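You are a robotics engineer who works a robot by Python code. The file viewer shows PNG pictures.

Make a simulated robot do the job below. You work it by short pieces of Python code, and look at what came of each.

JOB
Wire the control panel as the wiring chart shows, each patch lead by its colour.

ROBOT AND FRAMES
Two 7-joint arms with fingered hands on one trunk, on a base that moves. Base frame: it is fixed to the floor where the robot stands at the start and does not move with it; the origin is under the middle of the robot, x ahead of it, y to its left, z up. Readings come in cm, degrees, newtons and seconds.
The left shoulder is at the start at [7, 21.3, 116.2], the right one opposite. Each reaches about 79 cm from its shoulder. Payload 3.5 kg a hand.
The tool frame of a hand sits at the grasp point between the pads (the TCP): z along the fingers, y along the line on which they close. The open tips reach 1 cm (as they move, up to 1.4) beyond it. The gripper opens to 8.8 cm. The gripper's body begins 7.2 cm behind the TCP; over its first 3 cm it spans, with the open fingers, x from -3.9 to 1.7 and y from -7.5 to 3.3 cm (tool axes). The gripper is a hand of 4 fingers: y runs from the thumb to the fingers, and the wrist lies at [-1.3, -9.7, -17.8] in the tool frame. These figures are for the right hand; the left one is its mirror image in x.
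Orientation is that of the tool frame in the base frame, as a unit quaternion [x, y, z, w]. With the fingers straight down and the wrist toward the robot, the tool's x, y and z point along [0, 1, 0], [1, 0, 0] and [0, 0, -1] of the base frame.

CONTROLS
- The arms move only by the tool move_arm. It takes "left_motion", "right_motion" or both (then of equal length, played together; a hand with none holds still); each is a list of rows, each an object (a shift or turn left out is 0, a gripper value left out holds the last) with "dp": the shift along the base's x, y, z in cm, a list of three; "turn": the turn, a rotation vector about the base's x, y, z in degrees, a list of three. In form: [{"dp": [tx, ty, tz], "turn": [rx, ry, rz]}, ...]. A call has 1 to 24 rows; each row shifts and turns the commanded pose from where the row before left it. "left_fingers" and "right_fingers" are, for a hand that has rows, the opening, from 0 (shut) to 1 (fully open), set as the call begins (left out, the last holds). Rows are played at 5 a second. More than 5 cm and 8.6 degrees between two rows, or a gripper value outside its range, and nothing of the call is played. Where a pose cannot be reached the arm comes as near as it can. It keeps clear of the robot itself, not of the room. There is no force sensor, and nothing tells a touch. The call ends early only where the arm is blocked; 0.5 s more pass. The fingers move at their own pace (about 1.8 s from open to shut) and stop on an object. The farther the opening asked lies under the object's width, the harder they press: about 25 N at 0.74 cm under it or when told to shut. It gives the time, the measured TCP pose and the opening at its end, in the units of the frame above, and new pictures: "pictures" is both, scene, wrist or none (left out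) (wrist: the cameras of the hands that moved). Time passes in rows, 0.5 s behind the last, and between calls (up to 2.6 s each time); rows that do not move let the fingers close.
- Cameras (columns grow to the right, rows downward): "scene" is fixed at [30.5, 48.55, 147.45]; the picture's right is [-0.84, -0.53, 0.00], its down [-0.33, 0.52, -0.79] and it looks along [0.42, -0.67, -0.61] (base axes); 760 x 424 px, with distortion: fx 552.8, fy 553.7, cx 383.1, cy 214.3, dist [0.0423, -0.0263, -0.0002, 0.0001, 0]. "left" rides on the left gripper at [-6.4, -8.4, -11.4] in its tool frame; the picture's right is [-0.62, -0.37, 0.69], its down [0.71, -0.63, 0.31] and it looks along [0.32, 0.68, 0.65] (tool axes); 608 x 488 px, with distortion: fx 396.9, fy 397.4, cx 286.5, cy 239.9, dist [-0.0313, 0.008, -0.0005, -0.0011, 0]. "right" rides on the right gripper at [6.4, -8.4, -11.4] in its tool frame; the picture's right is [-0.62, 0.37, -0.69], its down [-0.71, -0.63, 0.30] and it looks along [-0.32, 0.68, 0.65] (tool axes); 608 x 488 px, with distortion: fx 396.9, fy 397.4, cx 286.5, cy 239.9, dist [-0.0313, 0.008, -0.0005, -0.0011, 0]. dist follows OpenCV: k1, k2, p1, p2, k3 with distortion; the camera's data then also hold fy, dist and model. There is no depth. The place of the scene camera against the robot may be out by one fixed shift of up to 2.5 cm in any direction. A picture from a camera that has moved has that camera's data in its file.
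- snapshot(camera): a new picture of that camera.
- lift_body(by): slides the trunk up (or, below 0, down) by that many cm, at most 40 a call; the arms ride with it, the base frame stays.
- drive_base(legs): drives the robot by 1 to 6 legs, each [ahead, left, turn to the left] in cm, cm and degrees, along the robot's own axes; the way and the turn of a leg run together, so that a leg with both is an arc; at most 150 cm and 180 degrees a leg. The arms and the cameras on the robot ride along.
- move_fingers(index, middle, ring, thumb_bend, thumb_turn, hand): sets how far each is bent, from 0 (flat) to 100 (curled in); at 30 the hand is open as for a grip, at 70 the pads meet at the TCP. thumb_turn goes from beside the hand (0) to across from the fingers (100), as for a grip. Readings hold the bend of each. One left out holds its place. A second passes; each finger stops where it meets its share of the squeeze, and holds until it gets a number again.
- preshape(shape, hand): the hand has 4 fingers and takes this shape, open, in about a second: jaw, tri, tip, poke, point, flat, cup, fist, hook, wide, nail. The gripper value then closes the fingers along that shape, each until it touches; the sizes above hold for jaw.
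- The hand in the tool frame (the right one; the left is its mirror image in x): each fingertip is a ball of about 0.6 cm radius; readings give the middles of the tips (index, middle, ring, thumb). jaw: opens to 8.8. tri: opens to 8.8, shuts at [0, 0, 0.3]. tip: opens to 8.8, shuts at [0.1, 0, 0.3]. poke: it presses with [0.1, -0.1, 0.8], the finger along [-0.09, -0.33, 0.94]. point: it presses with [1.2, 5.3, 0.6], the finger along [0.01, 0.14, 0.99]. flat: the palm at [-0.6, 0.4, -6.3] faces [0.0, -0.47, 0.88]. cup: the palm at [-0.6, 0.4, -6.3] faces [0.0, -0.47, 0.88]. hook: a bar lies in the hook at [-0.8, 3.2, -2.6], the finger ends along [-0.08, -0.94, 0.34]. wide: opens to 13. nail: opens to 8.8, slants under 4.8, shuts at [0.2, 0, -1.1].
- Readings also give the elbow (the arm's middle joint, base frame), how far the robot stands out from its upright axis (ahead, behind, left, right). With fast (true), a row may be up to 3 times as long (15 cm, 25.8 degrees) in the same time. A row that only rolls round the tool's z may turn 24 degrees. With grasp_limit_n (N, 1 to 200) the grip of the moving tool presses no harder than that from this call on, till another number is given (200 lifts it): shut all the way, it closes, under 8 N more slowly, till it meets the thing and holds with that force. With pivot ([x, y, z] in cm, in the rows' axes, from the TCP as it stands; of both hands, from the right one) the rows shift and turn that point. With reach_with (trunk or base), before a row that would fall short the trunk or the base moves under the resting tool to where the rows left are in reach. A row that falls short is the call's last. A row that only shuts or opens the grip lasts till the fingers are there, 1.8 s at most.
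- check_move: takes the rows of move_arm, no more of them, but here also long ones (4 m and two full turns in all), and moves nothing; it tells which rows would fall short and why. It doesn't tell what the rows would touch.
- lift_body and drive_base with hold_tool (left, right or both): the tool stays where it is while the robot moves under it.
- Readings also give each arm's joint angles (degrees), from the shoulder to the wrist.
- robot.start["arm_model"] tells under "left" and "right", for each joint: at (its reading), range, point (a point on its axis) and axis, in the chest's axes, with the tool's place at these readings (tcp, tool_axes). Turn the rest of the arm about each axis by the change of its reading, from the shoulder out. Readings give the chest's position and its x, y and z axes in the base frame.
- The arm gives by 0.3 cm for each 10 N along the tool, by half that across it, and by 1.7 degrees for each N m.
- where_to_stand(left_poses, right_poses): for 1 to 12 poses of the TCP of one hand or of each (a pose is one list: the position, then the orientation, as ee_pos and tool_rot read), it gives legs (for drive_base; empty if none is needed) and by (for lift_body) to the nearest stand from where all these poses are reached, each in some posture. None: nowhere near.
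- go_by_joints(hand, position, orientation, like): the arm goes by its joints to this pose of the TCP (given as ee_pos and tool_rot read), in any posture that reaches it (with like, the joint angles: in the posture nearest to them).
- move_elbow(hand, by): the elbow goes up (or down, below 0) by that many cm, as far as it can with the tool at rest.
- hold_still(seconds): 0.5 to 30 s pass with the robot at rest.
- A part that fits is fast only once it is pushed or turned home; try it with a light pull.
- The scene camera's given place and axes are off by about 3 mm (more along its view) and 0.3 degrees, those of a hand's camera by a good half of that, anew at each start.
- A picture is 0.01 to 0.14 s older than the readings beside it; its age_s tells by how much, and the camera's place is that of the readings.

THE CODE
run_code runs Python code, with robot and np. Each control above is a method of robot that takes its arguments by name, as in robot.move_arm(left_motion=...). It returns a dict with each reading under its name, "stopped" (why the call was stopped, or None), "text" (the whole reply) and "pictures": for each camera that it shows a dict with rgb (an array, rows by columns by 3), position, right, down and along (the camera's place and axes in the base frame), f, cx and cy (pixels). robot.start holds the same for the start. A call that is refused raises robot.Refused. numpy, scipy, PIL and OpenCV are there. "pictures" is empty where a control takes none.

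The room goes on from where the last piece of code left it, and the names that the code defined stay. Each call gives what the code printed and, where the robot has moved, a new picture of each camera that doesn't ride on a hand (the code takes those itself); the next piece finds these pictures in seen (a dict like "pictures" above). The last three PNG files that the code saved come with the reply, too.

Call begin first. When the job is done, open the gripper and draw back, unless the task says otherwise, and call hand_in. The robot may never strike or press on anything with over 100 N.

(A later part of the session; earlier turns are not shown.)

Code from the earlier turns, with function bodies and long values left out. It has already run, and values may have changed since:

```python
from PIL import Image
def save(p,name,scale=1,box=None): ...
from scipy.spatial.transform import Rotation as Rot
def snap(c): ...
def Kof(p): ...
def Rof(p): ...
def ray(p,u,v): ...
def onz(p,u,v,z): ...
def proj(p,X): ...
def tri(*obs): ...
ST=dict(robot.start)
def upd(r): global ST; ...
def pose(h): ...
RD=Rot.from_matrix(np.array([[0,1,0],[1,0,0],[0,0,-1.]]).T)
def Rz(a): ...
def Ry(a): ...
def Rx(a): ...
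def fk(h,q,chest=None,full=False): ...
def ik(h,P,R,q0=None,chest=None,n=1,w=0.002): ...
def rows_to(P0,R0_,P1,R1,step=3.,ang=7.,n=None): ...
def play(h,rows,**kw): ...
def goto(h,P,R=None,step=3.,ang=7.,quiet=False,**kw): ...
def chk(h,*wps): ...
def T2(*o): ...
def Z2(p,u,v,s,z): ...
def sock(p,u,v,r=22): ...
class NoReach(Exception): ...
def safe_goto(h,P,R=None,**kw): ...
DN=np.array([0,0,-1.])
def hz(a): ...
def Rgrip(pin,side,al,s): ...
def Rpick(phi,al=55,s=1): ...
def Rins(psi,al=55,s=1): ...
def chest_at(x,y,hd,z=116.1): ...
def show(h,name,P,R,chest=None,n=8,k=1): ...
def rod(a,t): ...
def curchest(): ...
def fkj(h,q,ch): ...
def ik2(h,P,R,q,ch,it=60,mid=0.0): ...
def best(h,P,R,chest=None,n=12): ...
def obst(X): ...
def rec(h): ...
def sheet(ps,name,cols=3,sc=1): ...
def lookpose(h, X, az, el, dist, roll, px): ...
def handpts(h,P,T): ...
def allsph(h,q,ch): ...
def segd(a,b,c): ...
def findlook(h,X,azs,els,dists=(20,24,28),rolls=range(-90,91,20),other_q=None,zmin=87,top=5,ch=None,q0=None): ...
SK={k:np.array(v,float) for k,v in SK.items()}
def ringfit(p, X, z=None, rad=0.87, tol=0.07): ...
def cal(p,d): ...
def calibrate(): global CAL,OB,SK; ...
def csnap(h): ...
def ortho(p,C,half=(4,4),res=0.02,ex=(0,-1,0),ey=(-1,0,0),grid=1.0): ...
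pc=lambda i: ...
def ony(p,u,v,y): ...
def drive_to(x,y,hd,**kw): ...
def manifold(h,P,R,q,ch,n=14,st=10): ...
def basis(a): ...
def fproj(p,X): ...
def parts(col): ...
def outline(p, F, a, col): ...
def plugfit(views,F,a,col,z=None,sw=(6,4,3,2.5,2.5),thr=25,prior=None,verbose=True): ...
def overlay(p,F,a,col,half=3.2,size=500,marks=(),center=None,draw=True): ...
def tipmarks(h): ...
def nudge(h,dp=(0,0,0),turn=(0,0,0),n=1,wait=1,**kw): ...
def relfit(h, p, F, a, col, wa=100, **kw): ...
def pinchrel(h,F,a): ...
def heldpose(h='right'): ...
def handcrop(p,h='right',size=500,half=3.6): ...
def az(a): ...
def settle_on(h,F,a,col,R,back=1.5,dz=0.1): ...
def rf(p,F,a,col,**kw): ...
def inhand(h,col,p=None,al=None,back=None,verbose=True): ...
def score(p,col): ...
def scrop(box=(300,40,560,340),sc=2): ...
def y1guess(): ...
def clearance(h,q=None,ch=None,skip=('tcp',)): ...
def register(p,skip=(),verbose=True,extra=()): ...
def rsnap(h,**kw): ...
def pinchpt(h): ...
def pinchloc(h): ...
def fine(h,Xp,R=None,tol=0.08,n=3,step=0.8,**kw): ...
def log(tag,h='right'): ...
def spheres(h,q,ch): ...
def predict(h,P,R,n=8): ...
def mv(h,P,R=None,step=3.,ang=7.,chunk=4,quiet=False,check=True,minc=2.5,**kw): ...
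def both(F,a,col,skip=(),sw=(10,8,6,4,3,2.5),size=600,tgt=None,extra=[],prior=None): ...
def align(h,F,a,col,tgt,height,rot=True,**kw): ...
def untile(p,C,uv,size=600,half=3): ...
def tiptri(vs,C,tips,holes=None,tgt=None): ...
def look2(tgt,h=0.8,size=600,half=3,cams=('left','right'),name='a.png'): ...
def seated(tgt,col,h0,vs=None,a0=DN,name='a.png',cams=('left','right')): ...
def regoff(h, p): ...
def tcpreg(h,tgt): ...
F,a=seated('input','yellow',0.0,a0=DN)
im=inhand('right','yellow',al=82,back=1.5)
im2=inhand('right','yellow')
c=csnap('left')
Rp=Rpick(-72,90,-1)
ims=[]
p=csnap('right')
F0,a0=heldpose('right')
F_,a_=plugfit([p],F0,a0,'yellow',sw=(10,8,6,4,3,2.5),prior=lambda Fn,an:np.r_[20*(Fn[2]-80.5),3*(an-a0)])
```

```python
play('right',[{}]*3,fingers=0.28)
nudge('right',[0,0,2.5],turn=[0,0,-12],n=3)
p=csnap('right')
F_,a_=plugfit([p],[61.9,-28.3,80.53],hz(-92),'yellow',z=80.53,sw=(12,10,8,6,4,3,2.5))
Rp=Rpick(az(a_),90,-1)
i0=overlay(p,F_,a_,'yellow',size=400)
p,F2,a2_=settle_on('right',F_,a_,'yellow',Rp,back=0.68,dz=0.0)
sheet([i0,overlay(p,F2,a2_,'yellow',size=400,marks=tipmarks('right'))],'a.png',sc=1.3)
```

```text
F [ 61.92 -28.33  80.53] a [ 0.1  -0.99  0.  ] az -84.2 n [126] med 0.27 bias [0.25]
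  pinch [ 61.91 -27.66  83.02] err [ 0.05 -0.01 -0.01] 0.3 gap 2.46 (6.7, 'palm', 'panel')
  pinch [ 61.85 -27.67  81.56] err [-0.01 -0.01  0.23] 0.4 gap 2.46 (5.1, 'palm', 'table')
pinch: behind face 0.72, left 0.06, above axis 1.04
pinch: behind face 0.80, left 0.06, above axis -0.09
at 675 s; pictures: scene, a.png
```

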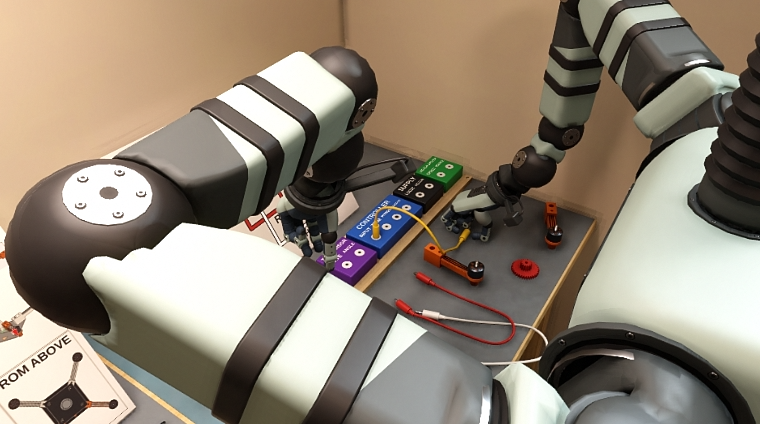

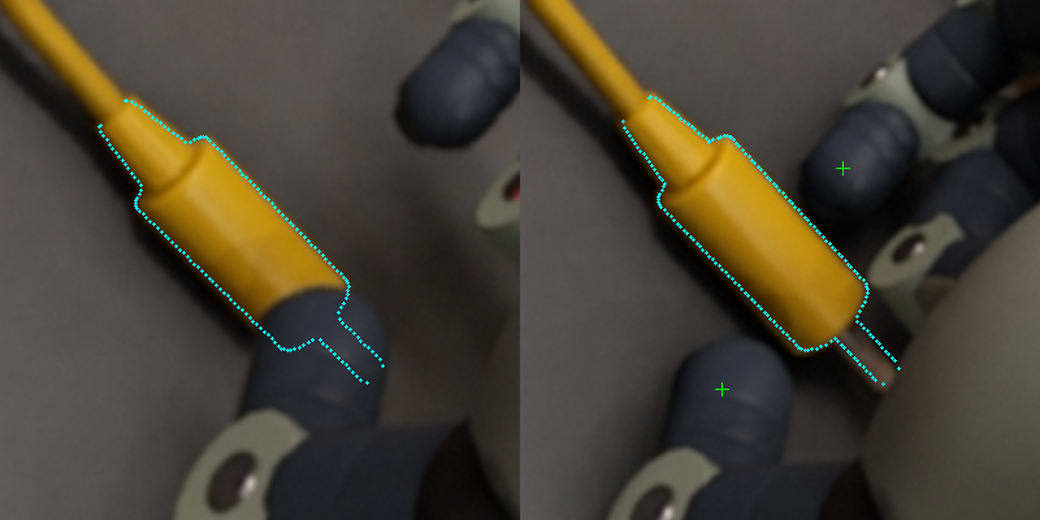

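```python
nudge('right',0.2*a_+[0,0,0.05])
ims=[]
play('right',[{}],fingers=0.0,grasp_limit_n=5);upd(robot.hold_still(seconds=1.5));log('shut')
nudge('right',[0,0,1.6],n=2);play('right',[{}]*3,fingers=0.0,grasp_limit_n=8);log('lift')
ims.append(inhand('right','yellow',al=90,back=0.7))
sheet(ims,'a.png',sc=1.3)
# handover search: right holds (A, square), left takes along the axis
def Rhold(h,pin,up=None):
    # holder: plug along the tool's x, fingers as near straight down as can be
    side=DN-(DN@pin)*pin;side/=np.linalg.norm(side); return Rgrip(pin,side,90,-1 if h=='right' else 1)
def Rtake(h,pin,al=8):
    side=DN-(DN@pin)*pin;side/=np.linalg.norm(side); return Rgrip(pin,side,al,-1 if h=='right' else 1)
def pindir(phi,down): return hz(phi)*np.cos(np.radians(down))+DN*np.sin(np.radians(down))
for X in ([66,-18,94],[68,-22,96]):
  for phi in (-85,-60,-35):
    for down in (0,20):
        pin=pindir(phi,down);print(X,phi,down)
        show('right','hold',X,Rhold('right',pin),n=3);show('left','take',np.array(X)-1.4*pin,Rtake('left',pin),n=4)
```

```text
shut 677.5 0.84 [0.26, 0.8, -1.05] [-0.71, -0.25, -4.8] [0.19, -1.25, -1.14] [75.0, 99.0, 100.0, 50.0, 100.0]
lift 679.1 0.58 [0.29, 0.66, -0.98] [-0.77, -0.27, -4.93] [0.21, -1.19, -1.29] [74.0, 100.0, 100.0, 50.0, 100.0]
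in hand: alpha 91 yaw 3 back 0.69 off 0.05 gap 0.58
[66, -18, 94] -85 0
   hold margin 12 [144.  58.  27. 132.  42.  21. -36.] elbow [ 41. -37. 128.] wrist [ 56. -20. 112.]
   take margin 12 [ 73. -11.  90.  39.  37. -64. 136.] elbow [ 56.  21. 108.] wrist [74.  2. 98.]
[66, -18, 94] -85 20
   hold margin 19 [144.  19. -28. 125. -39.   6. -29.] elbow [ 47. -24. 137.] wrist [ 57. -26. 110.]
   take margin 6 [ 84. -17.  84.  36.  45. -62. 149.] elbow [ 56.  19. 113.] wrist [ 74.  -1. 104.]
[66, -18, 94] -60 0
   hold margin 18 [146.  15. -24. 126. -33.   4. -54.] elbow [ 47. -21. 138.] wrist [ 58. -24. 112.]
   take margin 24 [ 58.   6. 101.  80.  21. -18. 148.] elbow [ 55.  30. 101.] wrist [65.  3. 98.]
[66, -18, 94] -60 20
   hold margin 29 [141.  26. -24. 113. -40. -17. -45.] elbow [ 47. -27. 135.] wrist [ 61. -29. 110.]
   take margin 13 [ 103.  -10.   40.   78.  -32.  -15. -144.] elbow [ 57.  23. 121.] wrist [ 66.   1. 104.]
[66, -18, 94] -35 0
   hold margin 28 [142.  19. -24. 115. -39. -16. -72.] elbow [ 48. -23. 136.] wrist [ 61. -27. 112.]
   take margin 28 [ 48.   5.  99.  95.   2.  18. 143.] elbow [51. 30. 96.] wrist [56.  1. 98.]
[66, -18, 94] -35 20
   hold margin 34 [136.  30. -15.  99. -38. -39. -58.] elbow [ 48. -28. 132.] wrist [ 66. -30. 110.]
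   take margin 12 [ 107.  -11.   48.   95.  -16.   22. -137.] elbow [ 57.  22. 122.] wrist [ 58.  -1. 104.]
[68, -22, 96] -85 0
   hold margin 18 [149.  10. -24. 126. -22.  11. -27.] elbow [ 46. -19. 140.] wrist [ 58. -24. 114.]
   take none
[68, -22, 96] -85 20
   hold margin 27 [143.  81.  34. 117.  43.  -2. -53.] elbow [ 34. -41. 120.] wrist [ 59. -30. 112.]
   take none
[68, -22, 96] -60 0
   hold margin 24 [146.  15. -30. 117. -38.  -4. -52.] elbow [ 47. -21. 138.] wrist [ 60. -28. 114.]
   take margin 20 [ 61.  -3. 104.  68.  25. -20. 147.] elbow [ 55.  25. 102.] wrist [ 67.  -1. 100.]
[68, -22, 96] -60 20
   hold margin 28 [142.  29. -26. 103. -42. -25. -41.] elbow [ 46. -28. 134.] wrist [ 63. -33. 112.]
   take margin 12 [ 71.  -9. 108.  61.  44. -15. 160.] elbow [ 56.  22. 108.] wrist [ 68.  -3. 106.]
[68, -22, 96] -35 0
   hold margin 27 [143.  22. -28. 106. -43. -24. -69.] elbow [ 47. -25. 136.] wrist [ 63. -31. 114.]
   take margin 20 [ 49.  -3. 104.  86.   6.  17. 143.] elbow [52. 25. 97.] wrist [ 58.  -3. 100.]
[68, -22, 96] -35 20
   hold margin 35 [135.  35. -14.  89. -40. -49. -54.] elbow [ 48. -30. 131.] wrist [ 68. -34. 112.]
   take margin 10 [ 53. -10. 119.  81.  36.  28. 162.] elbow [ 53.  22. 100.] wrist [ 60.  -5. 106.]
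at 679 s; pictures: scene, a.png
```

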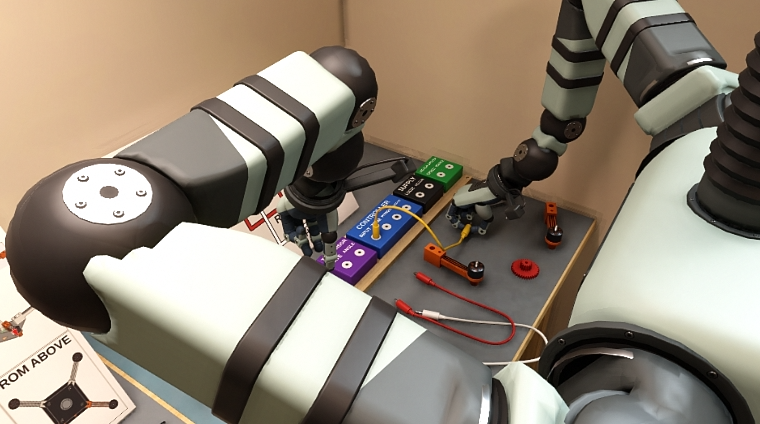

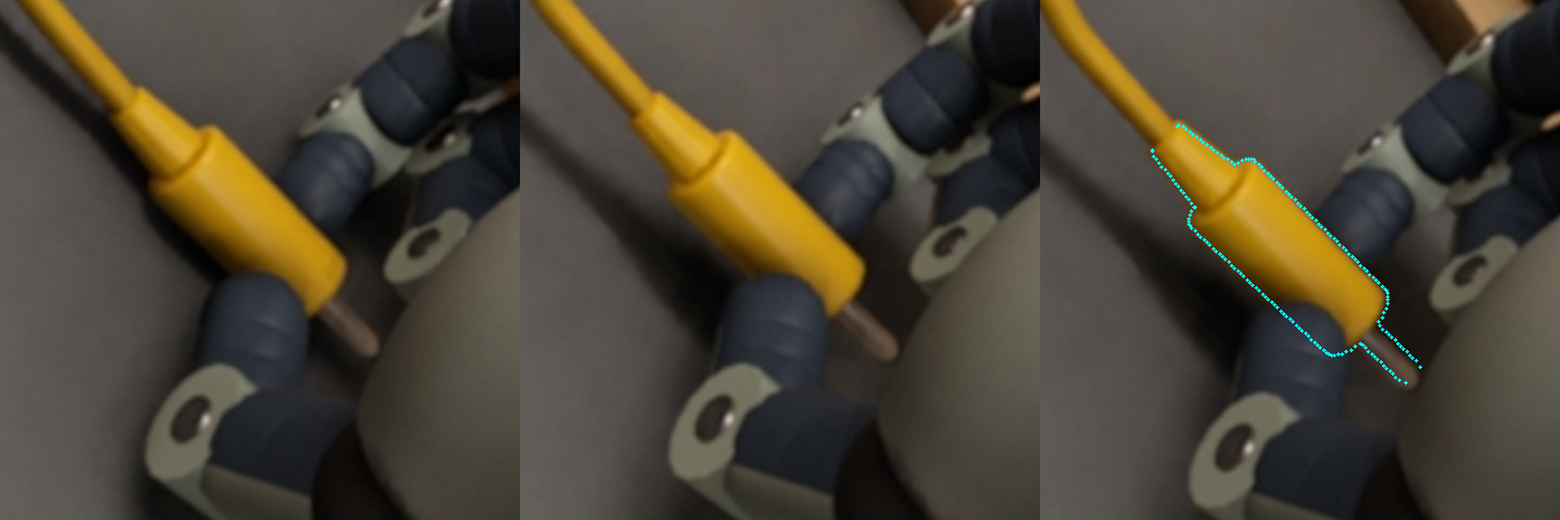

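```python
XH=np.array([66,-8,95.]);
for psi in (45,60,75): show('right',f'hold {psi}',XH,Rins(psi,90,-1),n=4)
for psi in (-90,-110,-130): show('left',f'take {psi}',XH+[0,0,1.3],Rins(psi,12,1),n=4)
mv('left',[68,15,102],Rins(-110,25,1))
ims=[];ss=[]
mv('right',[62,-25,88],step=1.5);ims.append(inhand('right','yellow'));ss.append(scrop((300,120,560,340)))
mv('right',[64,-20,94],Rins(80,35,-1)*Rot.identity(),step=1.5,ang=5);ims.append(inhand('right','yellow'));ss.append(scrop((300,120,560,340)))
mv('right',[65,-14,96],Rins(70,65,-1),step=1.5,ang=5);ims.append(inhand('right','yellow'));ss.append(scrop((300,120,560,340)))
sheet(ims,'a.png');sheet([csnap('left'),csnap('right')],'b.png',sc=1.3)
```

```text
hold 45 margin 11 [ 22.  58.  93. 132. -73.  20. -69.] elbow [ 36. -36.  99.] wrist [ 47. -14.  94.]
   hold 60 margin 17 [ 52.  68.  64. 127. -63.  12. -46.] elbow [ 38. -39. 107.] wrist [ 49. -19.  94.]
   hold 75 margin 24 [ 73.  71.  47. 120. -52.  -3. -31.] elbow [ 39. -40. 111.] wrist [ 52. -23.  94.]
   take -90 margin 4 [122. -19.  68.  92.  61.  10.  27.] elbow [ 53.  18. 129.] wrist [ 56.  -3. 113.]
   take -110 margin 15 [116.  -8.  70.  96.  51.  14.   1.] elbow [ 55.  23. 128.] wrist [ 59.  -0. 113.]
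   take -130 margin 22 [111.  -1.  71.  95.  41.   7. -27.] elbow [ 57.  27. 126.] wrist [ 62.   2. 113.]
left [ 68.25  14.76 101.79] err [ 0.25 -0.24 -0.21] 0.2 q [105.  50.  87. 122.  52.   6. -27.] elb [ 50.  51. 121.] gap 3.25 [(20.3, 'upper', 'scenecam'), (21.6, 'elbow', 'scenecam')]
right [ 62.08 -24.88  88.  ] err [0.08 0.12 0.  ] 0.1 q [141.  27. -29. 131. -28.  23. -50.] elb [ 47. -27. 134.] gap 0.58 [(10.5, 'body', 'wall'), (10.6, 'j5', 'wall')]
in hand: alpha 87 yaw 6 back 0.74 off 0.02 gap 0.58
right [ 64.01 -19.92  94.17] err [0.01 0.08 0.17] 0.3 q [152.  38. -33. 130. -36.   7. -28.] elb [ 42. -32. 135.] gap 0.55 [(6.9, 'body', 'wall'), (7.5, 'elbow', 'wall')]
in hand: alpha 95 yaw -0 back 0.88 off 0.09 gap 0.55
Traceback (most recent call last):
  File "code92", line 9, in <module>
    mv('right',[65,-14,96],Rins(70,65,-1),step=1.5,ang=5);ims.append(inhand('right','yellow'));ss.append(scrop((300,120,560,340)))
    ~~^^^^^^^^^^^^^^^^^^^^^^^^^^^^^^^^^^^^^^^^^^^^^^^^^^^
  File "code73", line 19, in mv
    if min(w)[0]<min(minc,now-0.3): raise NoReach('predicted '+str(w))
                                    ^^^^^^^^^^^^^^^^^^^^^^^^^^^^^^^^^^
NoReach: predicted [(6.4, 'elbow', 'wall'), (5.5, 'elbow', 'wall'), (4.6, 'elbow', 'wall'), (3.7, 'elbow', 'wall'), (2.8, 'elbow', 'wall'), (2.0, 'elbow', 'wall'), (1.2, 'elbow', 'wall'), (0.5, 'elbow', 'wall')]
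at 686 s; pictures: scene
```

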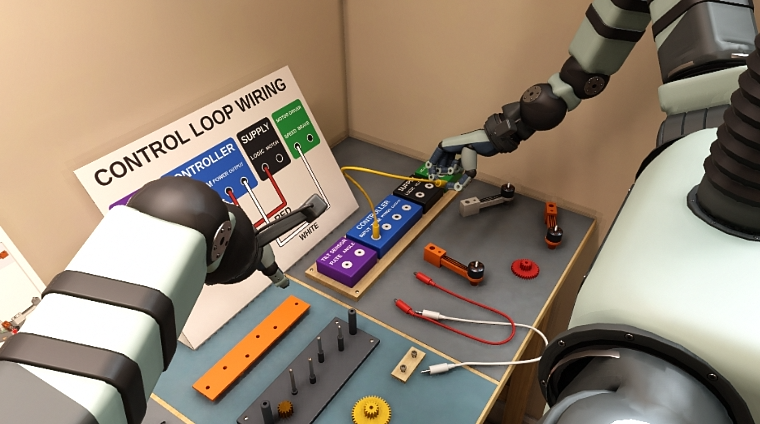

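```python
for base in [(16,9,0),(16,13,0),(12,11,0)]:
  ch=chest_at(*base)
  for XH in ([68,-5,96],[70,-2,96]):
    print(base,XH)
    for psi in (50,70): show('right',f'hold {psi}',XH,Rins(psi,90,-1),ch,n=3)
    show('left',f'take',np.array(XH)+[0,0,1.3],Rins(-115,12,1),ch,n=3)
  show('left','angle',SK['angle']+[0,0,1.5],Rins(-115,8,1),ch,n=3)
```

```text
(16, 9, 0) [68, -5, 96]
   hold 50 margin 20 [ 51.  54.  76. 119. -64.  30. -49.] elbow [ 38. -35. 103.] wrist [ 49. -12.  95.]
   hold 70 margin 33 [ 75.  60.  53. 111. -51.  10. -24.] elbow [ 39. -36. 110.] wrist [ 53. -18.  95.]
   take margin 21 [112.  -2.  68.  83.  44.   4. -21.] elbow [ 51.  27. 126.] wrist [ 61.   4. 114.]
(16, 9, 0) [70, -2, 96]
   hold 50 margin 21 [ 52.  48.  77. 114. -63.  34. -49.] elbow [ 40. -32. 102.] wrist [51. -9. 95.]
   hold 70 margin 34 [ 75.  53.  54. 108. -50.  14. -22.] elbow [ 42. -34. 110.] wrist [ 55. -15.  95.]
   take margin 26 [111.   3.  66.  83.  42.   3. -25.] elbow [ 51.  29. 126.] wrist [ 63.   7. 114.]
   angle margin 4 [ 89. -19.  65.  44.  40.   4. -43.] elbow [ 50.  18. 114.] wrist [ 66.  -2. 103.]
(16, 13, 0) [68, -5, 96]
   hold 50 margin 21 [ 57.  61.  68. 118. -63.  27. -41.] elbow [ 37. -33. 106.] wrist [ 49. -12.  95.]
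   hold 70 margin 34 [ 77.  64.  50. 109. -50.   4. -20.] elbow [ 37. -34. 111.] wrist [ 53. -18.  95.]
   take margin 13 [110. -10.  69.  74.  45.   3. -22.] elbow [ 50.  27. 125.] wrist [ 61.   4. 114.]
(16, 13, 0) [70, -2, 96]
   hold 50 margin 22 [ 58.  54.  70. 115. -62.  31. -42.] elbow [ 39. -31. 105.] wrist [51. -9. 95.]
   hold 70 margin 35 [ 77.  58.  52. 106. -49.   9. -19.] elbow [ 40. -32. 111.] wrist [ 55. -15.  95.]
   take margin 21 [ 95.  -2.  92.  70.  60.  16. -42.] elbow [ 52.  30. 119.] wrist [ 63.   7. 114.]
   angle none
(12, 11, 0) [68, -5, 96]
   hold 50 margin 24 [ 64.  54.  65. 110. -60.  31. -34.] elbow [ 36. -32. 107.] wrist [ 49. -12.  95.]
   hold 70 margin 35 [ 79.  57.  51. 101. -49.   7. -14.] elbow [ 36. -34. 111.] wrist [ 53. -18.  95.]
   take margin 15 [108.  -8.  67.  66.  42.  -2. -28.] elbow [ 47.  25. 124.] wrist [ 61.   4. 114.]
(12, 11, 0) [70, -2, 96]
   hold 50 margin 25 [ 66.  47.  65. 106. -59.  35. -33.] elbow [ 39. -30. 106.] wrist [51. -9. 95.]
   hold 70 margin 36 [ 79.  51.  52.  97. -48.  11. -12.] elbow [ 39. -32. 111.] wrist [ 55. -15.  95.]
   take margin 21 [ 98.  -2.  85.  62.  54.   6. -46.] elbow [ 48.  28. 120.] wrist [ 63.   7. 114.]
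   angle none
at 686 s; pictures: none, as the robot has not moved
```

```python
import inspect
print(ST.keys())
print(pose('right')); print(pose('left'))
```

```text
dict_keys(['stopped', 'text', 'time_s', 'left_ee_pos', 'left_tool_rot', 'left_finger_gap', 'left_shape', 'left_bend', 'left_fingertips', 'left_joint angles', 'left_elbow', 'right_ee_pos', 'right_tool_rot', 'right_finger_gap', 'right_shape', 'right_bend', 'right_fingertips', 'right_joint angles', 'right_elbow', 'trunk travel left (down, up)', 'robot x, y, heading', 'stands out', 'chest position', 'chest axes', 'pictures', 'arm_model', "left joints allow a turn about the tool's z of", 'left hand out of reach, approached as far as the arm can', "right joints allow a turn about the tool's z of"])
(array([ 64.01, -19.92,  94.17]), Rotation.from_matrix(array([[ 0.14,  0.99,  0.1 ],
                            [ 0.81, -0.17,  0.56],
                            [ 0.57,  0.  , -0.82]])))
(array([ 68.15,  14.91, 101.84]), Rotation.from_matrix(array([[ 0.31,  0.94, -0.15],
                            [ 0.85, -0.34, -0.4 ],
                            [-0.42,  0.  , -0.91]])))
at 686 s; pictures: none, as the robot has not moved
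```

```python
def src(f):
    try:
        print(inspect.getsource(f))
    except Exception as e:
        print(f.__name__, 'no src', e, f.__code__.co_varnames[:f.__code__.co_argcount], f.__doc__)
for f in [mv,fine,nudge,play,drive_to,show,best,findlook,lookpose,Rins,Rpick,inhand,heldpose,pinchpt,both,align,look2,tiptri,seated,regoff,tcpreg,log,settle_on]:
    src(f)
ps=snap('scene'); pl=csnap('left'); pr=csnap('right')
save(ps,'s.png',scale=2); sheet([pl,pr],'w.png',cols=2)
```

```text
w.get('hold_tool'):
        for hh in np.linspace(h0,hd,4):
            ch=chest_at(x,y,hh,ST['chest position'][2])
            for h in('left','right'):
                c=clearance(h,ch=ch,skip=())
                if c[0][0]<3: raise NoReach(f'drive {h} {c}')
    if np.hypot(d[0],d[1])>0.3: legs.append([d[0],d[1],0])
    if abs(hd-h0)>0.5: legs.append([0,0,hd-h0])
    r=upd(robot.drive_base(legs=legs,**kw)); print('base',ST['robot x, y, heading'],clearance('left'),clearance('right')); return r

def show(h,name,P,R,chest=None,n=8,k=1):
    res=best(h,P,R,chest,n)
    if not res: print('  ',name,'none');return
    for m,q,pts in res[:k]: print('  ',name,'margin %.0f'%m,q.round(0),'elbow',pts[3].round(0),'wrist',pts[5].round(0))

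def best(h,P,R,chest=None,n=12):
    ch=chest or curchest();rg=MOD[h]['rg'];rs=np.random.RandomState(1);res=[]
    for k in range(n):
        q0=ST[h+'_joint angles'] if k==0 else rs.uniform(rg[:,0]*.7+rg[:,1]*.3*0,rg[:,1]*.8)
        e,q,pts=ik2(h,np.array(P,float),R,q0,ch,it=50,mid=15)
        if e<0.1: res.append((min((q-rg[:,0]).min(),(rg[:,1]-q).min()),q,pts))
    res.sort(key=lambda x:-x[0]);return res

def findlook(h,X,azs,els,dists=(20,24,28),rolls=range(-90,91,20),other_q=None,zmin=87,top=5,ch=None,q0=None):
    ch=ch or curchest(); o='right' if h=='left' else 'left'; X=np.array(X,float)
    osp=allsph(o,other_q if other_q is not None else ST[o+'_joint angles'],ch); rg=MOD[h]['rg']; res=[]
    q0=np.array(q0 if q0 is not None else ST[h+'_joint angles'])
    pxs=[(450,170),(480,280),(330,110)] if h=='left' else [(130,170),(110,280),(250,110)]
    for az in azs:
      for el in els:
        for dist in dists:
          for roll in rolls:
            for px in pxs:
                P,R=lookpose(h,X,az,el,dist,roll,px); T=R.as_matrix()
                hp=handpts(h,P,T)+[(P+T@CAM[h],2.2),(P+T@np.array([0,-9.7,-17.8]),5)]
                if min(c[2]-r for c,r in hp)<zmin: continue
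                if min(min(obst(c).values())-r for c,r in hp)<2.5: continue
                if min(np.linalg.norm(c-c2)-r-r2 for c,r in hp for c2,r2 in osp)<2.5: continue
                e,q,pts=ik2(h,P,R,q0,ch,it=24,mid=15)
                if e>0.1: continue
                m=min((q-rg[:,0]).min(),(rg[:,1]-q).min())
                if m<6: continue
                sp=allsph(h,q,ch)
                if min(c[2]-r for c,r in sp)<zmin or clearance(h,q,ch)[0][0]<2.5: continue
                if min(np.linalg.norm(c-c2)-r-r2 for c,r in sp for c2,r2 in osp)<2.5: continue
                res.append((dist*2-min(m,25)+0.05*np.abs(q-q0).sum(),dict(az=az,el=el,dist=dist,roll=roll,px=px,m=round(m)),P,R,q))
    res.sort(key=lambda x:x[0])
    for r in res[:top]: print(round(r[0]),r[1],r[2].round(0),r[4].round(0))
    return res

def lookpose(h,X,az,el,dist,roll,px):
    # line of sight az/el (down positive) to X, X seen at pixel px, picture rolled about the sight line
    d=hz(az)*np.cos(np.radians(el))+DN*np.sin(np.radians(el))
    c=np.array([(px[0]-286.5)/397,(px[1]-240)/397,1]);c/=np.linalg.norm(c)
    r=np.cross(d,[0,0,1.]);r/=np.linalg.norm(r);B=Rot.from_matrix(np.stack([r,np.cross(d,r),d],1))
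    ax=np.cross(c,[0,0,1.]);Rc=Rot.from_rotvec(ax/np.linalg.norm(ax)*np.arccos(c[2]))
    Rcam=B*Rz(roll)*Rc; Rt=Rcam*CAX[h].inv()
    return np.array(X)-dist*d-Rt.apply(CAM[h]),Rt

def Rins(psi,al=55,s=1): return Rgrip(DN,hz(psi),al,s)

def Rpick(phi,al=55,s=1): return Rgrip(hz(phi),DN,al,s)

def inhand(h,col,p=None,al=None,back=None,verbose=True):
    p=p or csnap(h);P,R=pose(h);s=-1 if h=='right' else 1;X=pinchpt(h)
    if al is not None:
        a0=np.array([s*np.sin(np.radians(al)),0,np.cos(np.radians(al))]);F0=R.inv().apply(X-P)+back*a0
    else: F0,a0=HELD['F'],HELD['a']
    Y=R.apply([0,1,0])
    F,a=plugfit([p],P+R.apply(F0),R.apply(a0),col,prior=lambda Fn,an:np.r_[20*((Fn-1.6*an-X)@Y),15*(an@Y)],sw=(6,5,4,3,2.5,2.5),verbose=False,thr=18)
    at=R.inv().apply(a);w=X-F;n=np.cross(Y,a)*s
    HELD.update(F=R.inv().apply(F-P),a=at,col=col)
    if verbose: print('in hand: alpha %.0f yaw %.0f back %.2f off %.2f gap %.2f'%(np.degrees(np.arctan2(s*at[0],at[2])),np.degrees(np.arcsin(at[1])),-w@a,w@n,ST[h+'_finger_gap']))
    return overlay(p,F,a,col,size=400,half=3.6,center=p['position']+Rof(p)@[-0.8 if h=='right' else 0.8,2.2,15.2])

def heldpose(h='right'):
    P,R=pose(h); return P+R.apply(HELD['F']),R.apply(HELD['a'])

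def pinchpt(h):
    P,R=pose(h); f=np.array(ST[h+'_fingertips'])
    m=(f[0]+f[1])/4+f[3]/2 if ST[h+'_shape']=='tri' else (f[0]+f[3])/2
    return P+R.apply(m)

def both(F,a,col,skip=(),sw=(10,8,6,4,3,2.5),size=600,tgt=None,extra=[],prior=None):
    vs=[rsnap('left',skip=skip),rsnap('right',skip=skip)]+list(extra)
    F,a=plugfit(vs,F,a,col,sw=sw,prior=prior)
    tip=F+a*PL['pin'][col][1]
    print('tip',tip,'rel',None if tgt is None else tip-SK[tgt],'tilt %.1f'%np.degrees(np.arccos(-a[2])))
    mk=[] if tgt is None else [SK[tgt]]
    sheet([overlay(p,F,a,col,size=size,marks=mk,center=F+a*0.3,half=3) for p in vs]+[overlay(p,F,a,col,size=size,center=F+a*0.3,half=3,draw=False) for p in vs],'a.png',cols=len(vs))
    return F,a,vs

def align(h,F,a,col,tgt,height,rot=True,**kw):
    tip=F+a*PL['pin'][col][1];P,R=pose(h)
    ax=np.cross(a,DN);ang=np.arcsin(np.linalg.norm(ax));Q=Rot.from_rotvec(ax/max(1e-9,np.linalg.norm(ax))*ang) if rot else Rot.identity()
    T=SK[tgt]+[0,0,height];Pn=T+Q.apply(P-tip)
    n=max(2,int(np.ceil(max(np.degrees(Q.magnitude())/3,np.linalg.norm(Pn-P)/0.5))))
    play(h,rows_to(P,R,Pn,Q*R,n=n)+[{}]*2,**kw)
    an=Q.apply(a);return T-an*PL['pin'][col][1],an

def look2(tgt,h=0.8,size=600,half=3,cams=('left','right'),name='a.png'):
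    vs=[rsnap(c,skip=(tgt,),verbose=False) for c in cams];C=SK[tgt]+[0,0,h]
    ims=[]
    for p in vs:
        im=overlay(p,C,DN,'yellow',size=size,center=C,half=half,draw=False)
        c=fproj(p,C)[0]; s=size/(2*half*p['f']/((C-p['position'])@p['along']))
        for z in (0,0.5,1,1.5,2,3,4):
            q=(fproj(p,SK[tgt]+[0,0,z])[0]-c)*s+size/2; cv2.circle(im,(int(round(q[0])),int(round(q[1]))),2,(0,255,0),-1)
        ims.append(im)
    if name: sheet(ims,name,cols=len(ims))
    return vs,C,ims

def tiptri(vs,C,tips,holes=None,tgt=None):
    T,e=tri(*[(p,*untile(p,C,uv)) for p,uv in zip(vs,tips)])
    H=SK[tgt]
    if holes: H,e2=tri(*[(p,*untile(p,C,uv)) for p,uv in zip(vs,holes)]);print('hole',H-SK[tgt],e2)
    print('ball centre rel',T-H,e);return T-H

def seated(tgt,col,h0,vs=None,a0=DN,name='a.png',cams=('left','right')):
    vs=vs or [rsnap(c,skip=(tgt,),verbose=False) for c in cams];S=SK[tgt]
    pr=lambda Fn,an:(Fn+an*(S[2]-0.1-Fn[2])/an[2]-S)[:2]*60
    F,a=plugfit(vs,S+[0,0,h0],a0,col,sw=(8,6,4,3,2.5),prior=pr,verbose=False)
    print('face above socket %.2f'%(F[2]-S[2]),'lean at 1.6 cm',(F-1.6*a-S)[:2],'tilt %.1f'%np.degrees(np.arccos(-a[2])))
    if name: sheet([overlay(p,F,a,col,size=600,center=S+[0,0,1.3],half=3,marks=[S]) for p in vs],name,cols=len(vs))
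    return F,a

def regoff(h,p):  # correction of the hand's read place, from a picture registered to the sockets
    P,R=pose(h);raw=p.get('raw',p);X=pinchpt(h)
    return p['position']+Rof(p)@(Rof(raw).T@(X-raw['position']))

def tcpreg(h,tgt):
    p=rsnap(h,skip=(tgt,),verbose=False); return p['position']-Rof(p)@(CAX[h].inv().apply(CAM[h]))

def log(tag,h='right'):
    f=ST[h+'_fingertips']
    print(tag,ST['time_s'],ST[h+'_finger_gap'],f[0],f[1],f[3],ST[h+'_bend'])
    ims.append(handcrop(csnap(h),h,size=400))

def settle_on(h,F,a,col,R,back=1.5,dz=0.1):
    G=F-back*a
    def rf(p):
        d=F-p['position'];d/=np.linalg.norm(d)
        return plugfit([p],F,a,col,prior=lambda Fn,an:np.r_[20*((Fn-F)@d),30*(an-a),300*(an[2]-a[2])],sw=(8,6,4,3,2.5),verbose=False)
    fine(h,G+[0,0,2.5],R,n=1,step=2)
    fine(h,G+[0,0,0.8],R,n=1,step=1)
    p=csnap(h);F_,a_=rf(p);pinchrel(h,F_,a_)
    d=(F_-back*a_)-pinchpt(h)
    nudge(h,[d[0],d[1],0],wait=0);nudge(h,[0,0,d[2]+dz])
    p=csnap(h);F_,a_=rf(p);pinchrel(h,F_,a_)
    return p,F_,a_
at 686 s; pictures: s.png, w.png
```

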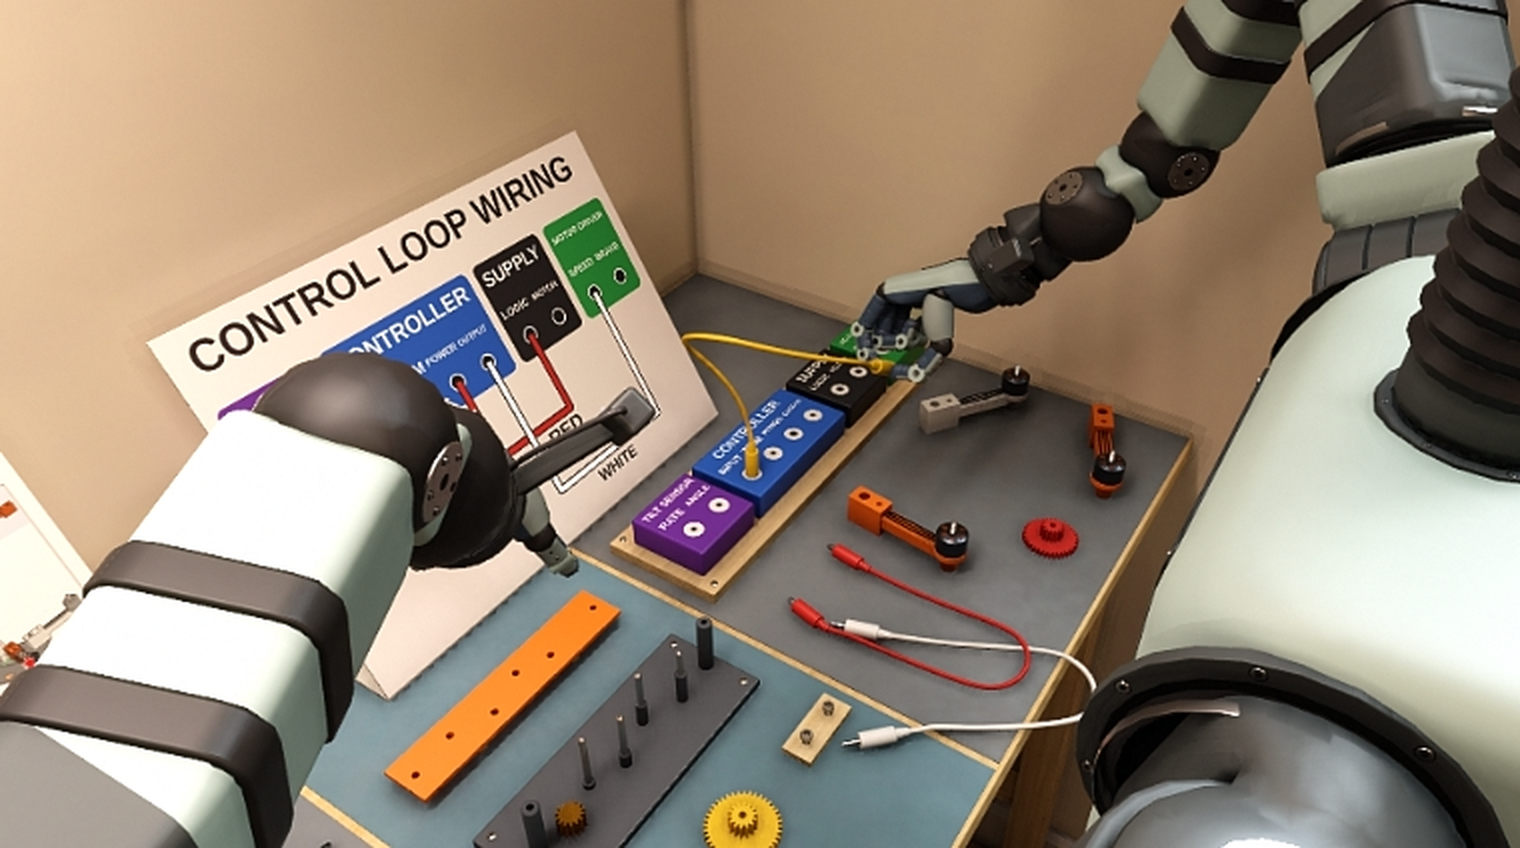

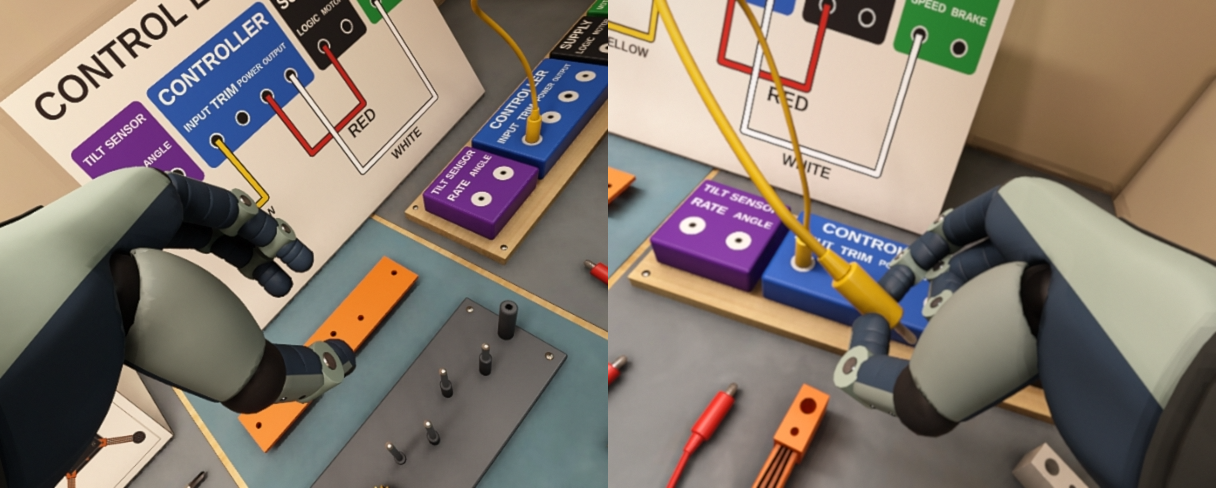

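```python
import time
print(ST['robot x, y, heading'],ST['right_joint angles'],ST['right_elbow'],ST['left_joint angles'])
for b in [(22,9,0),(19,11,0),(16,9,0),(19,13,0)]:
    ch=chest_at(*b); print(b)
    for psi in (40,55,70):
        show('right',f'R psi{psi}',np.array([70,-2,96.]),Rins(psi,90,-1),ch,n=5)
    for psi in (-100,-115):
        show('left',f'L hand psi{psi}',np.array([70,-2,97.5]),Rins(psi,12,1),ch,n=5)
        show('left',f'L angle psi{psi}',SK['angle']+[0,0,2.2],Rins(psi,10,1),ch,n=5)
```

```text
[22.01, 8.83, -0.3] [151.6, 37.9, -32.9, 130.1, -36.4, 7.4, -28.2] [41.6, -31.88, 134.62] [105.0, 49.8, 87.4, 122.0, 52.5, 5.7, -27.0]
(22, 9, 0)
   R psi40 margin 12 [ 18.  38. 107. 126. -72.  27. -85.] elbow [ 37. -28.  93.] wrist [50. -6. 95.]
   R psi55 margin 19 [ 43.  54.  79. 125. -64.  26. -57.] elbow [ 42. -34. 102.] wrist [ 52. -11.  95.]
   R psi70 margin 24 [ 67.  60.  57. 120. -53.  14. -35.] elbow [ 44. -37. 108.] wrist [ 55. -15.  95.]
   L hand psi-100 margin 21 [119.  -2.  66.  99.  52.  12.   6.] elbow [ 55.  27. 130.] wrist [ 61.   5. 115.]
   L angle psi-100 margin 6 [ 91. -17.  71.  65.  53.  23. -16.] elbow [ 57.  19. 116.] wrist [ 64.  -4. 103.]
   L hand psi-115 margin 28 [115.   5.  68.  99.  44.  10. -15.] elbow [ 56.  30. 128.] wrist [ 63.   7. 115.]
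   L angle psi-115 margin 12 [ 92. -11.  70.  68.  44.  17. -33.] elbow [ 57.  22. 116.] wrist [ 66.  -1. 103.]
(19, 11, 0)
   R psi40 margin 12 [ 28.  43. 100. 121. -72.  32. -74.] elbow [ 38. -28.  96.] wrist [50. -6. 95.]
   R psi55 margin 24 [ 50.  57.  77. 120. -59.  26. -46.] elbow [ 40. -33. 104.] wrist [ 52. -11.  95.]
   R psi70 margin 31 [ 73.  60.  54. 113. -51.  11. -26.] elbow [ 42. -34. 110.] wrist [ 55. -15.  95.]
   L hand psi-100 margin 17 [116.  -6.  67.  88.  51.   9.  -0.] elbow [ 53.  27. 128.] wrist [ 61.   5. 115.]
   L angle psi-100 none
   L hand psi-115 margin 23 [113.   0.  68.  88.  44.   6. -20.] elbow [ 54.  30. 127.] wrist [ 63.   7. 115.]
   L angle psi-115 margin 5 [ 90. -18.  69.  52.  42.   9. -39.] elbow [ 53.  21. 115.] wrist [ 66.  -1. 103.]
(16, 9, 0)
   R psi40 margin 17 [109.   4.  16. 118.   8.  98.  82.] elbow [ 52. -13. 123.] wrist [50. -6. 95.]
   R psi55 margin 29 [ 54.  51.  77. 114. -55.  29. -42.] elbow [ 39. -33. 103.] wrist [ 52. -11.  95.]
   R psi70 margin 36 [ 62.  57.  73. 108. -41.  11. -27.] elbow [ 39. -35. 107.] wrist [ 55. -15.  95.]
   L hand psi-100 margin 20 [114.  -3.  65.  84.  49.   8.  -6.] elbow [ 50.  26. 127.] wrist [ 61.   5. 115.]
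   L angle psi-100 margin 1 [ 88. -22.  70.  43.  48.  13. -30.] elbow [ 49.  17. 114.] wrist [ 64.  -4. 103.]
   L hand psi-115 margin 26 [112.   3.  66.  83.  42.   3. -25.] elbow [ 51.  29. 126.] wrist [ 63.   7. 115.]
   L angle psi-115 margin 5 [ 90. -18.  65.  46.  39.   3. -41.] elbow [ 50.  19. 115.] wrist [ 66.  -1. 103.]
(19, 13, 0)
   R psi40 margin 12 [ 31.  48.  96. 122. -72.  32. -69.] elbow [ 38. -28.  98.] wrist [50. -6. 95.]
   R psi55 margin 24 [ 52.  60.  75. 120. -58.  24. -43.] elbow [ 39. -32. 105.] wrist [ 52. -11.  95.]
   R psi70 margin 32 [ 75.  62.  52. 112. -51.   8. -24.] elbow [ 41. -33. 110.] wrist [ 55. -15.  95.]
   L hand psi-100 margin 14 [115.  -9.  67.  83.  52.   8.  -0.] elbow [ 52.  27. 127.] wrist [ 61.   5. 115.]
   L angle psi-100 none
   L hand psi-115 margin 20 [112.  -3.  69.  84.  44.   5. -19.] elbow [ 54.  30. 126.] wrist [ 63.   7. 115.]
   L angle psi-115 none
at 686 s; pictures: none, as the robot has not moved
```

```python
ims=[]
try:
    mv('right',[64.5,-14,96.5],Rins(68,52,-1),step=1.5,ang=4,chunk=4); log('a'); s1=scrop()
    mv('right',[66,-8,97],Rins(58,72,-1),step=1.5,ang=4,chunk=4); log('b')
except NoReach as e: print('NR',e)
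sheet(ims,'a.png',cols=2)
```

```text
right [ 64.52 -14.09  96.46] err [ 0.02 -0.09 -0.04] 0.2 q [148.  48. -26. 140. -43.  23. -26.] elb [ 41. -36. 131.] gap 0.55 [(3.1, 'body', 'wall'), (3.8, 'elbow', 'wall')]
a 688.9 0.55 [0.29, 0.66, -0.98] [-0.77, -0.27, -4.93] [0.17, -1.22, -1.08] [75.0, 100.0, 100.0, 50.0, 100.0]
NR predicted [(3.1, 'elbow', 'wall'), (2.3, 'elbow', 'wall'), (1.6, 'elbow', 'wall'), (0.9, 'elbow', 'wall'), (0.5, 'elbow', 'wall'), (0.3, 'elbow', 'wall'), (0.5, 'elbow', 'wall'), (1.1, 'elbow', 'wall')]
at 689 s; pictures: scene, a.png
```

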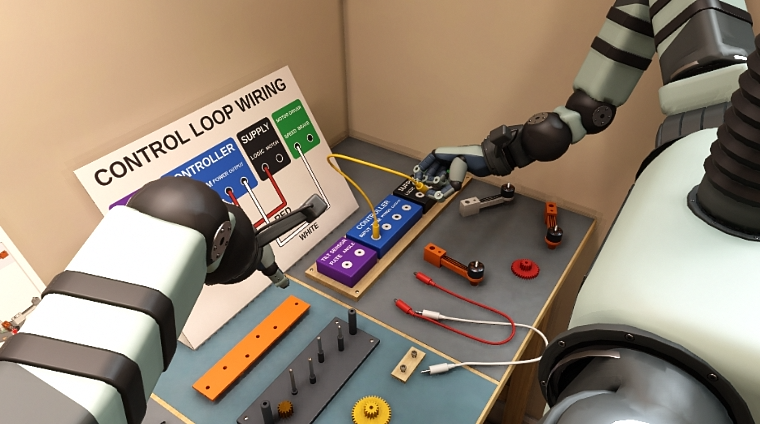

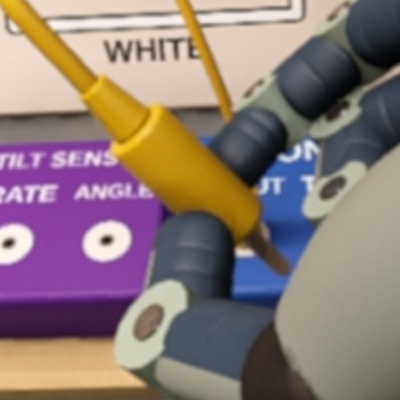

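```python
ims=[]
try:
    drive_to(20,14,-0.3); log('d')
    mv('right',[66,-6,97],Rins(60,72,-1),step=1.5,ang=4,chunk=4); log('b')
    mv('right',[68,-3,96.5],Rins(55,90,-1),step=1.5,ang=4,chunk=4); log('c')
except NoReach as e: print('NR',e)
sheet(ims,'a.png',cols=3)
```

```text
base [19.65, 14.08, -0.4] [(18.8, 'upper', 'scenecam'), (21.2, 'elbow', 'scenecam')] [(8.5, 'body', 'wall'), (9.2, 'elbow', 'wall')]
d 690.7 0.55 [0.29, 0.66, -0.98] [-0.77, -0.27, -4.93] [0.17, -1.22, -1.08] [75.0, 100.0, 100.0, 50.0, 100.0]
right [66.11 -5.98 96.95] err [ 0.11  0.02 -0.05] 0.1 q [119.  63.   2. 134. -56.  28. -34.] elb [ 40. -34. 120.] gap 0.55 [(4.8, 'body', 'wall'), (5.7, 'elbow', 'wall')]
b 693.8 0.55 [0.29, 0.66, -0.98] [-0.77, -0.27, -4.93] [0.17, -1.22, -1.08] [75.0, 100.0, 100.0, 50.0, 100.0]
right [68.01 -3.04 96.36] err [ 0.01 -0.04 -0.14] 0.4 q [ 82.  54.  29. 125. -82.  26. -42.] elb [ 45. -31. 110.] gap 0.56 [(7.0, 'j5', 'table'), (8.0, 'body', 'wall')]
c 696.4 0.56 [0.29, 0.66, -0.98] [-0.77, -0.27, -4.93] [0.17, -1.22, -1.08] [75.0, 100.0, 100.0, 50.0, 100.0]
at 697 s; pictures: scene, a.png
```

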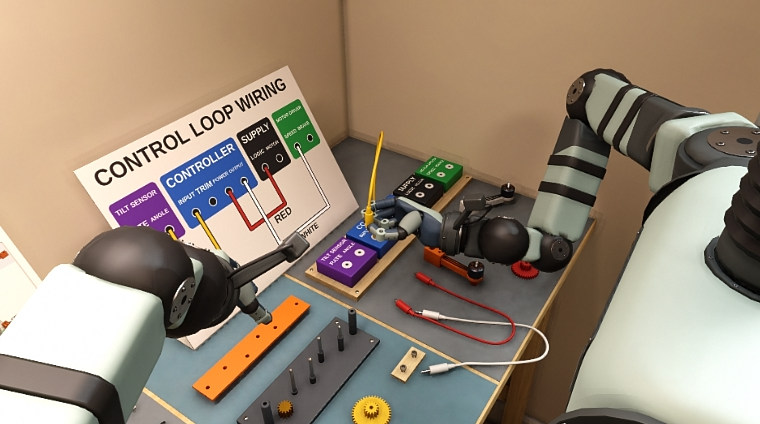

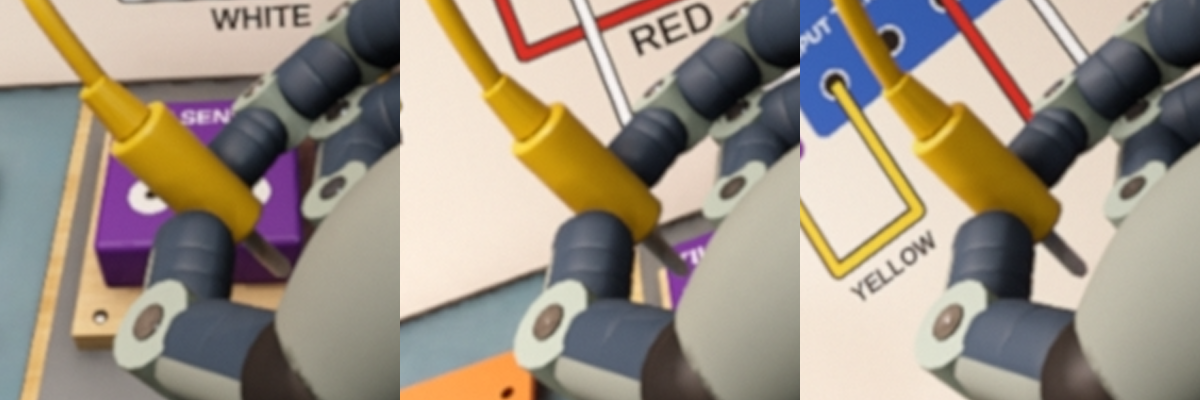

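```python
im=inhand('right','yellow',al=90,back=0.7)
F,a=heldpose('right'); print(F,a)
RL=Rins(-115,12,1)
G=F-2.05*a
print(pose('left')[0],ST['left_fingertips'],ST['left_finger_gap'],pinchloc('left'))
mv('left',G-RL.apply(pinchloc('left'))+hz(65)*7+[0,0,1.0],RL,step=2,ang=5)
pl=csnap('left');pr=csnap('right')
sheet([pl,pr],'w.png',cols=2)
Image.fromarray(scrop((260,80,520,330),3)).save('s.png')
```

```text
in hand: alpha 90 yaw 2 back 0.50 off -0.07 gap 0.56
[67.24 -3.85 96.1 ] [ 0.03 -0.02 -1.  ]
[ 66.17  20.03 101.84] [[-0.73, 2.18, 0.34], [0.8, 2.25, 0.29], [2.08, -0.63, -4.59], [-0.02, -2.17, 0.26]] 3.25 [0.01 0.02 0.29]
left [70.33  2.21 99.43] err [ 0.2  -0.38 -0.  ] 0.4 q [107.   7.  82.  91.  56.  12. -26.] elb [ 56.  36. 124.] gap 3.25 [(21.0, 'upper', 'scenecam'), (21.1, 'palm', 'panel')]
at 701 s; pictures: scene, w.png, s.png
```

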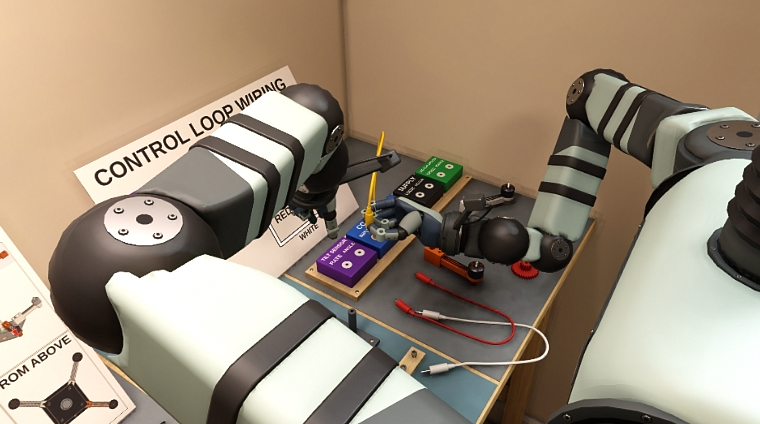

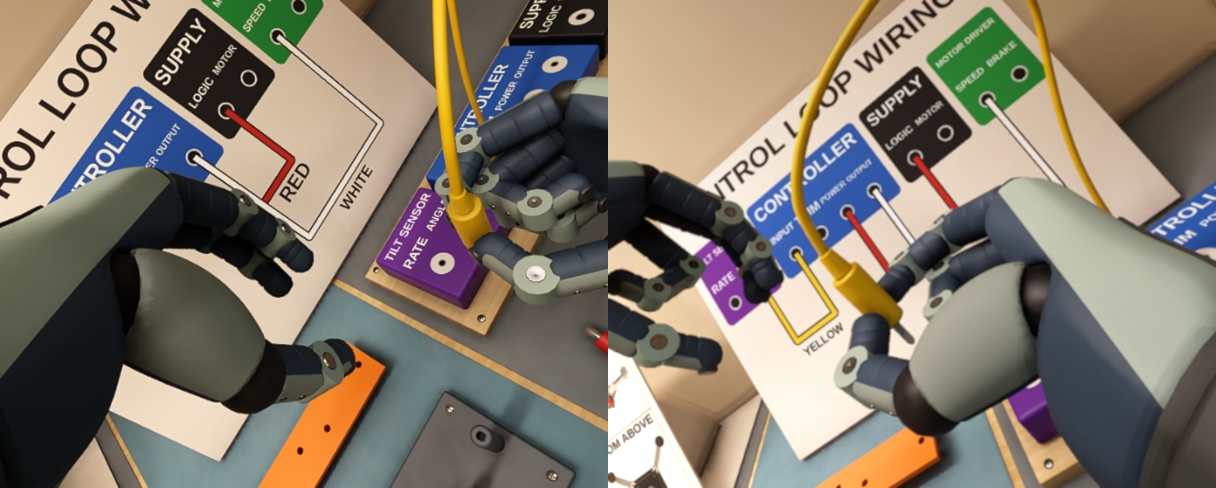

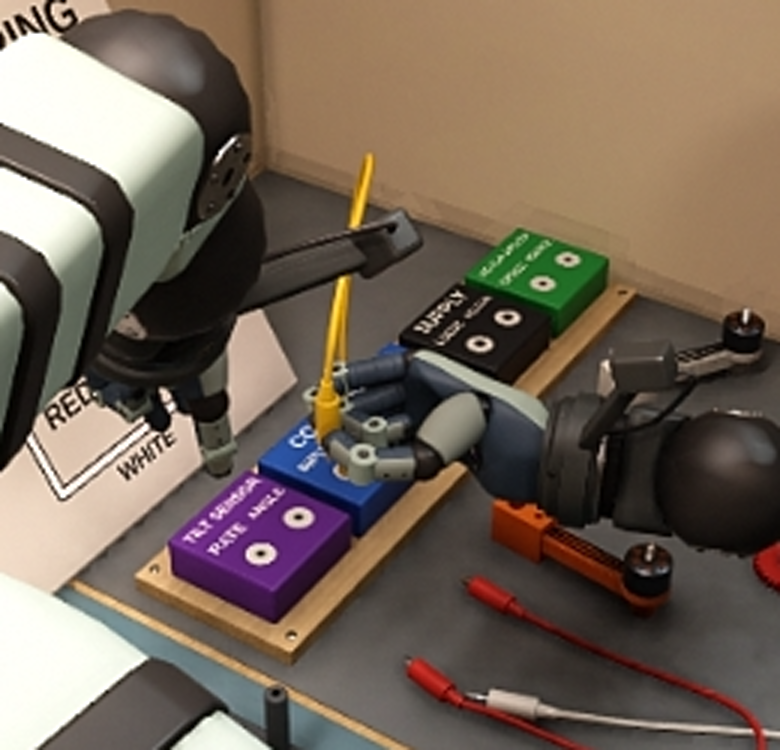

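```python
F,a=plugfit([pl,pr],F,a,'yellow',sw=(10,8,6,4,3,2.5))
G=F-2.1*a
fine('left',G+hz(65)*2.5+[0,0,0.4],RL,n=2,step=1.2)
pl=csnap('left');pr=csnap('right')
F,a=plugfit([pl,pr],F,a,'yellow',sw=(8,6,4,3,2.5))
def lt(h='left'):
    P,R=pose(h); return [P+R.apply(f) for f in np.array(ST[h+'_fingertips'])[[0,1,3]]]
sheet([overlay(p,F,a,'yellow',size=600,half=4.5,marks=lt()+tipmarks('right')) for p in (pl,pr)],'a.png',cols=2)
```

```text
F [67.3  -3.85 96.01] a [ 0.03 -0.02 -1.  ] az -28.0 n [82, 137] med 0.38 bias [-0.19 -0.92]
  pinch [68.27 -1.29 98.59] err [-0.03  0.27  0.08] 0.5 gap 3.25 (19.7, 'palm', 'panel')
  pinch [68.42 -1.72 98.46] err [ 0.12 -0.17 -0.05] 0.2 gap 3.25 (19.5, 'palm', 'panel')
F [67.3  -3.89 96.14] a [ 0.1  -0.04 -0.99] az -22.0 n [71, 102] med 0.55 bias [-0.3  -0.41]
at 703 s; pictures: scene, a.png
```

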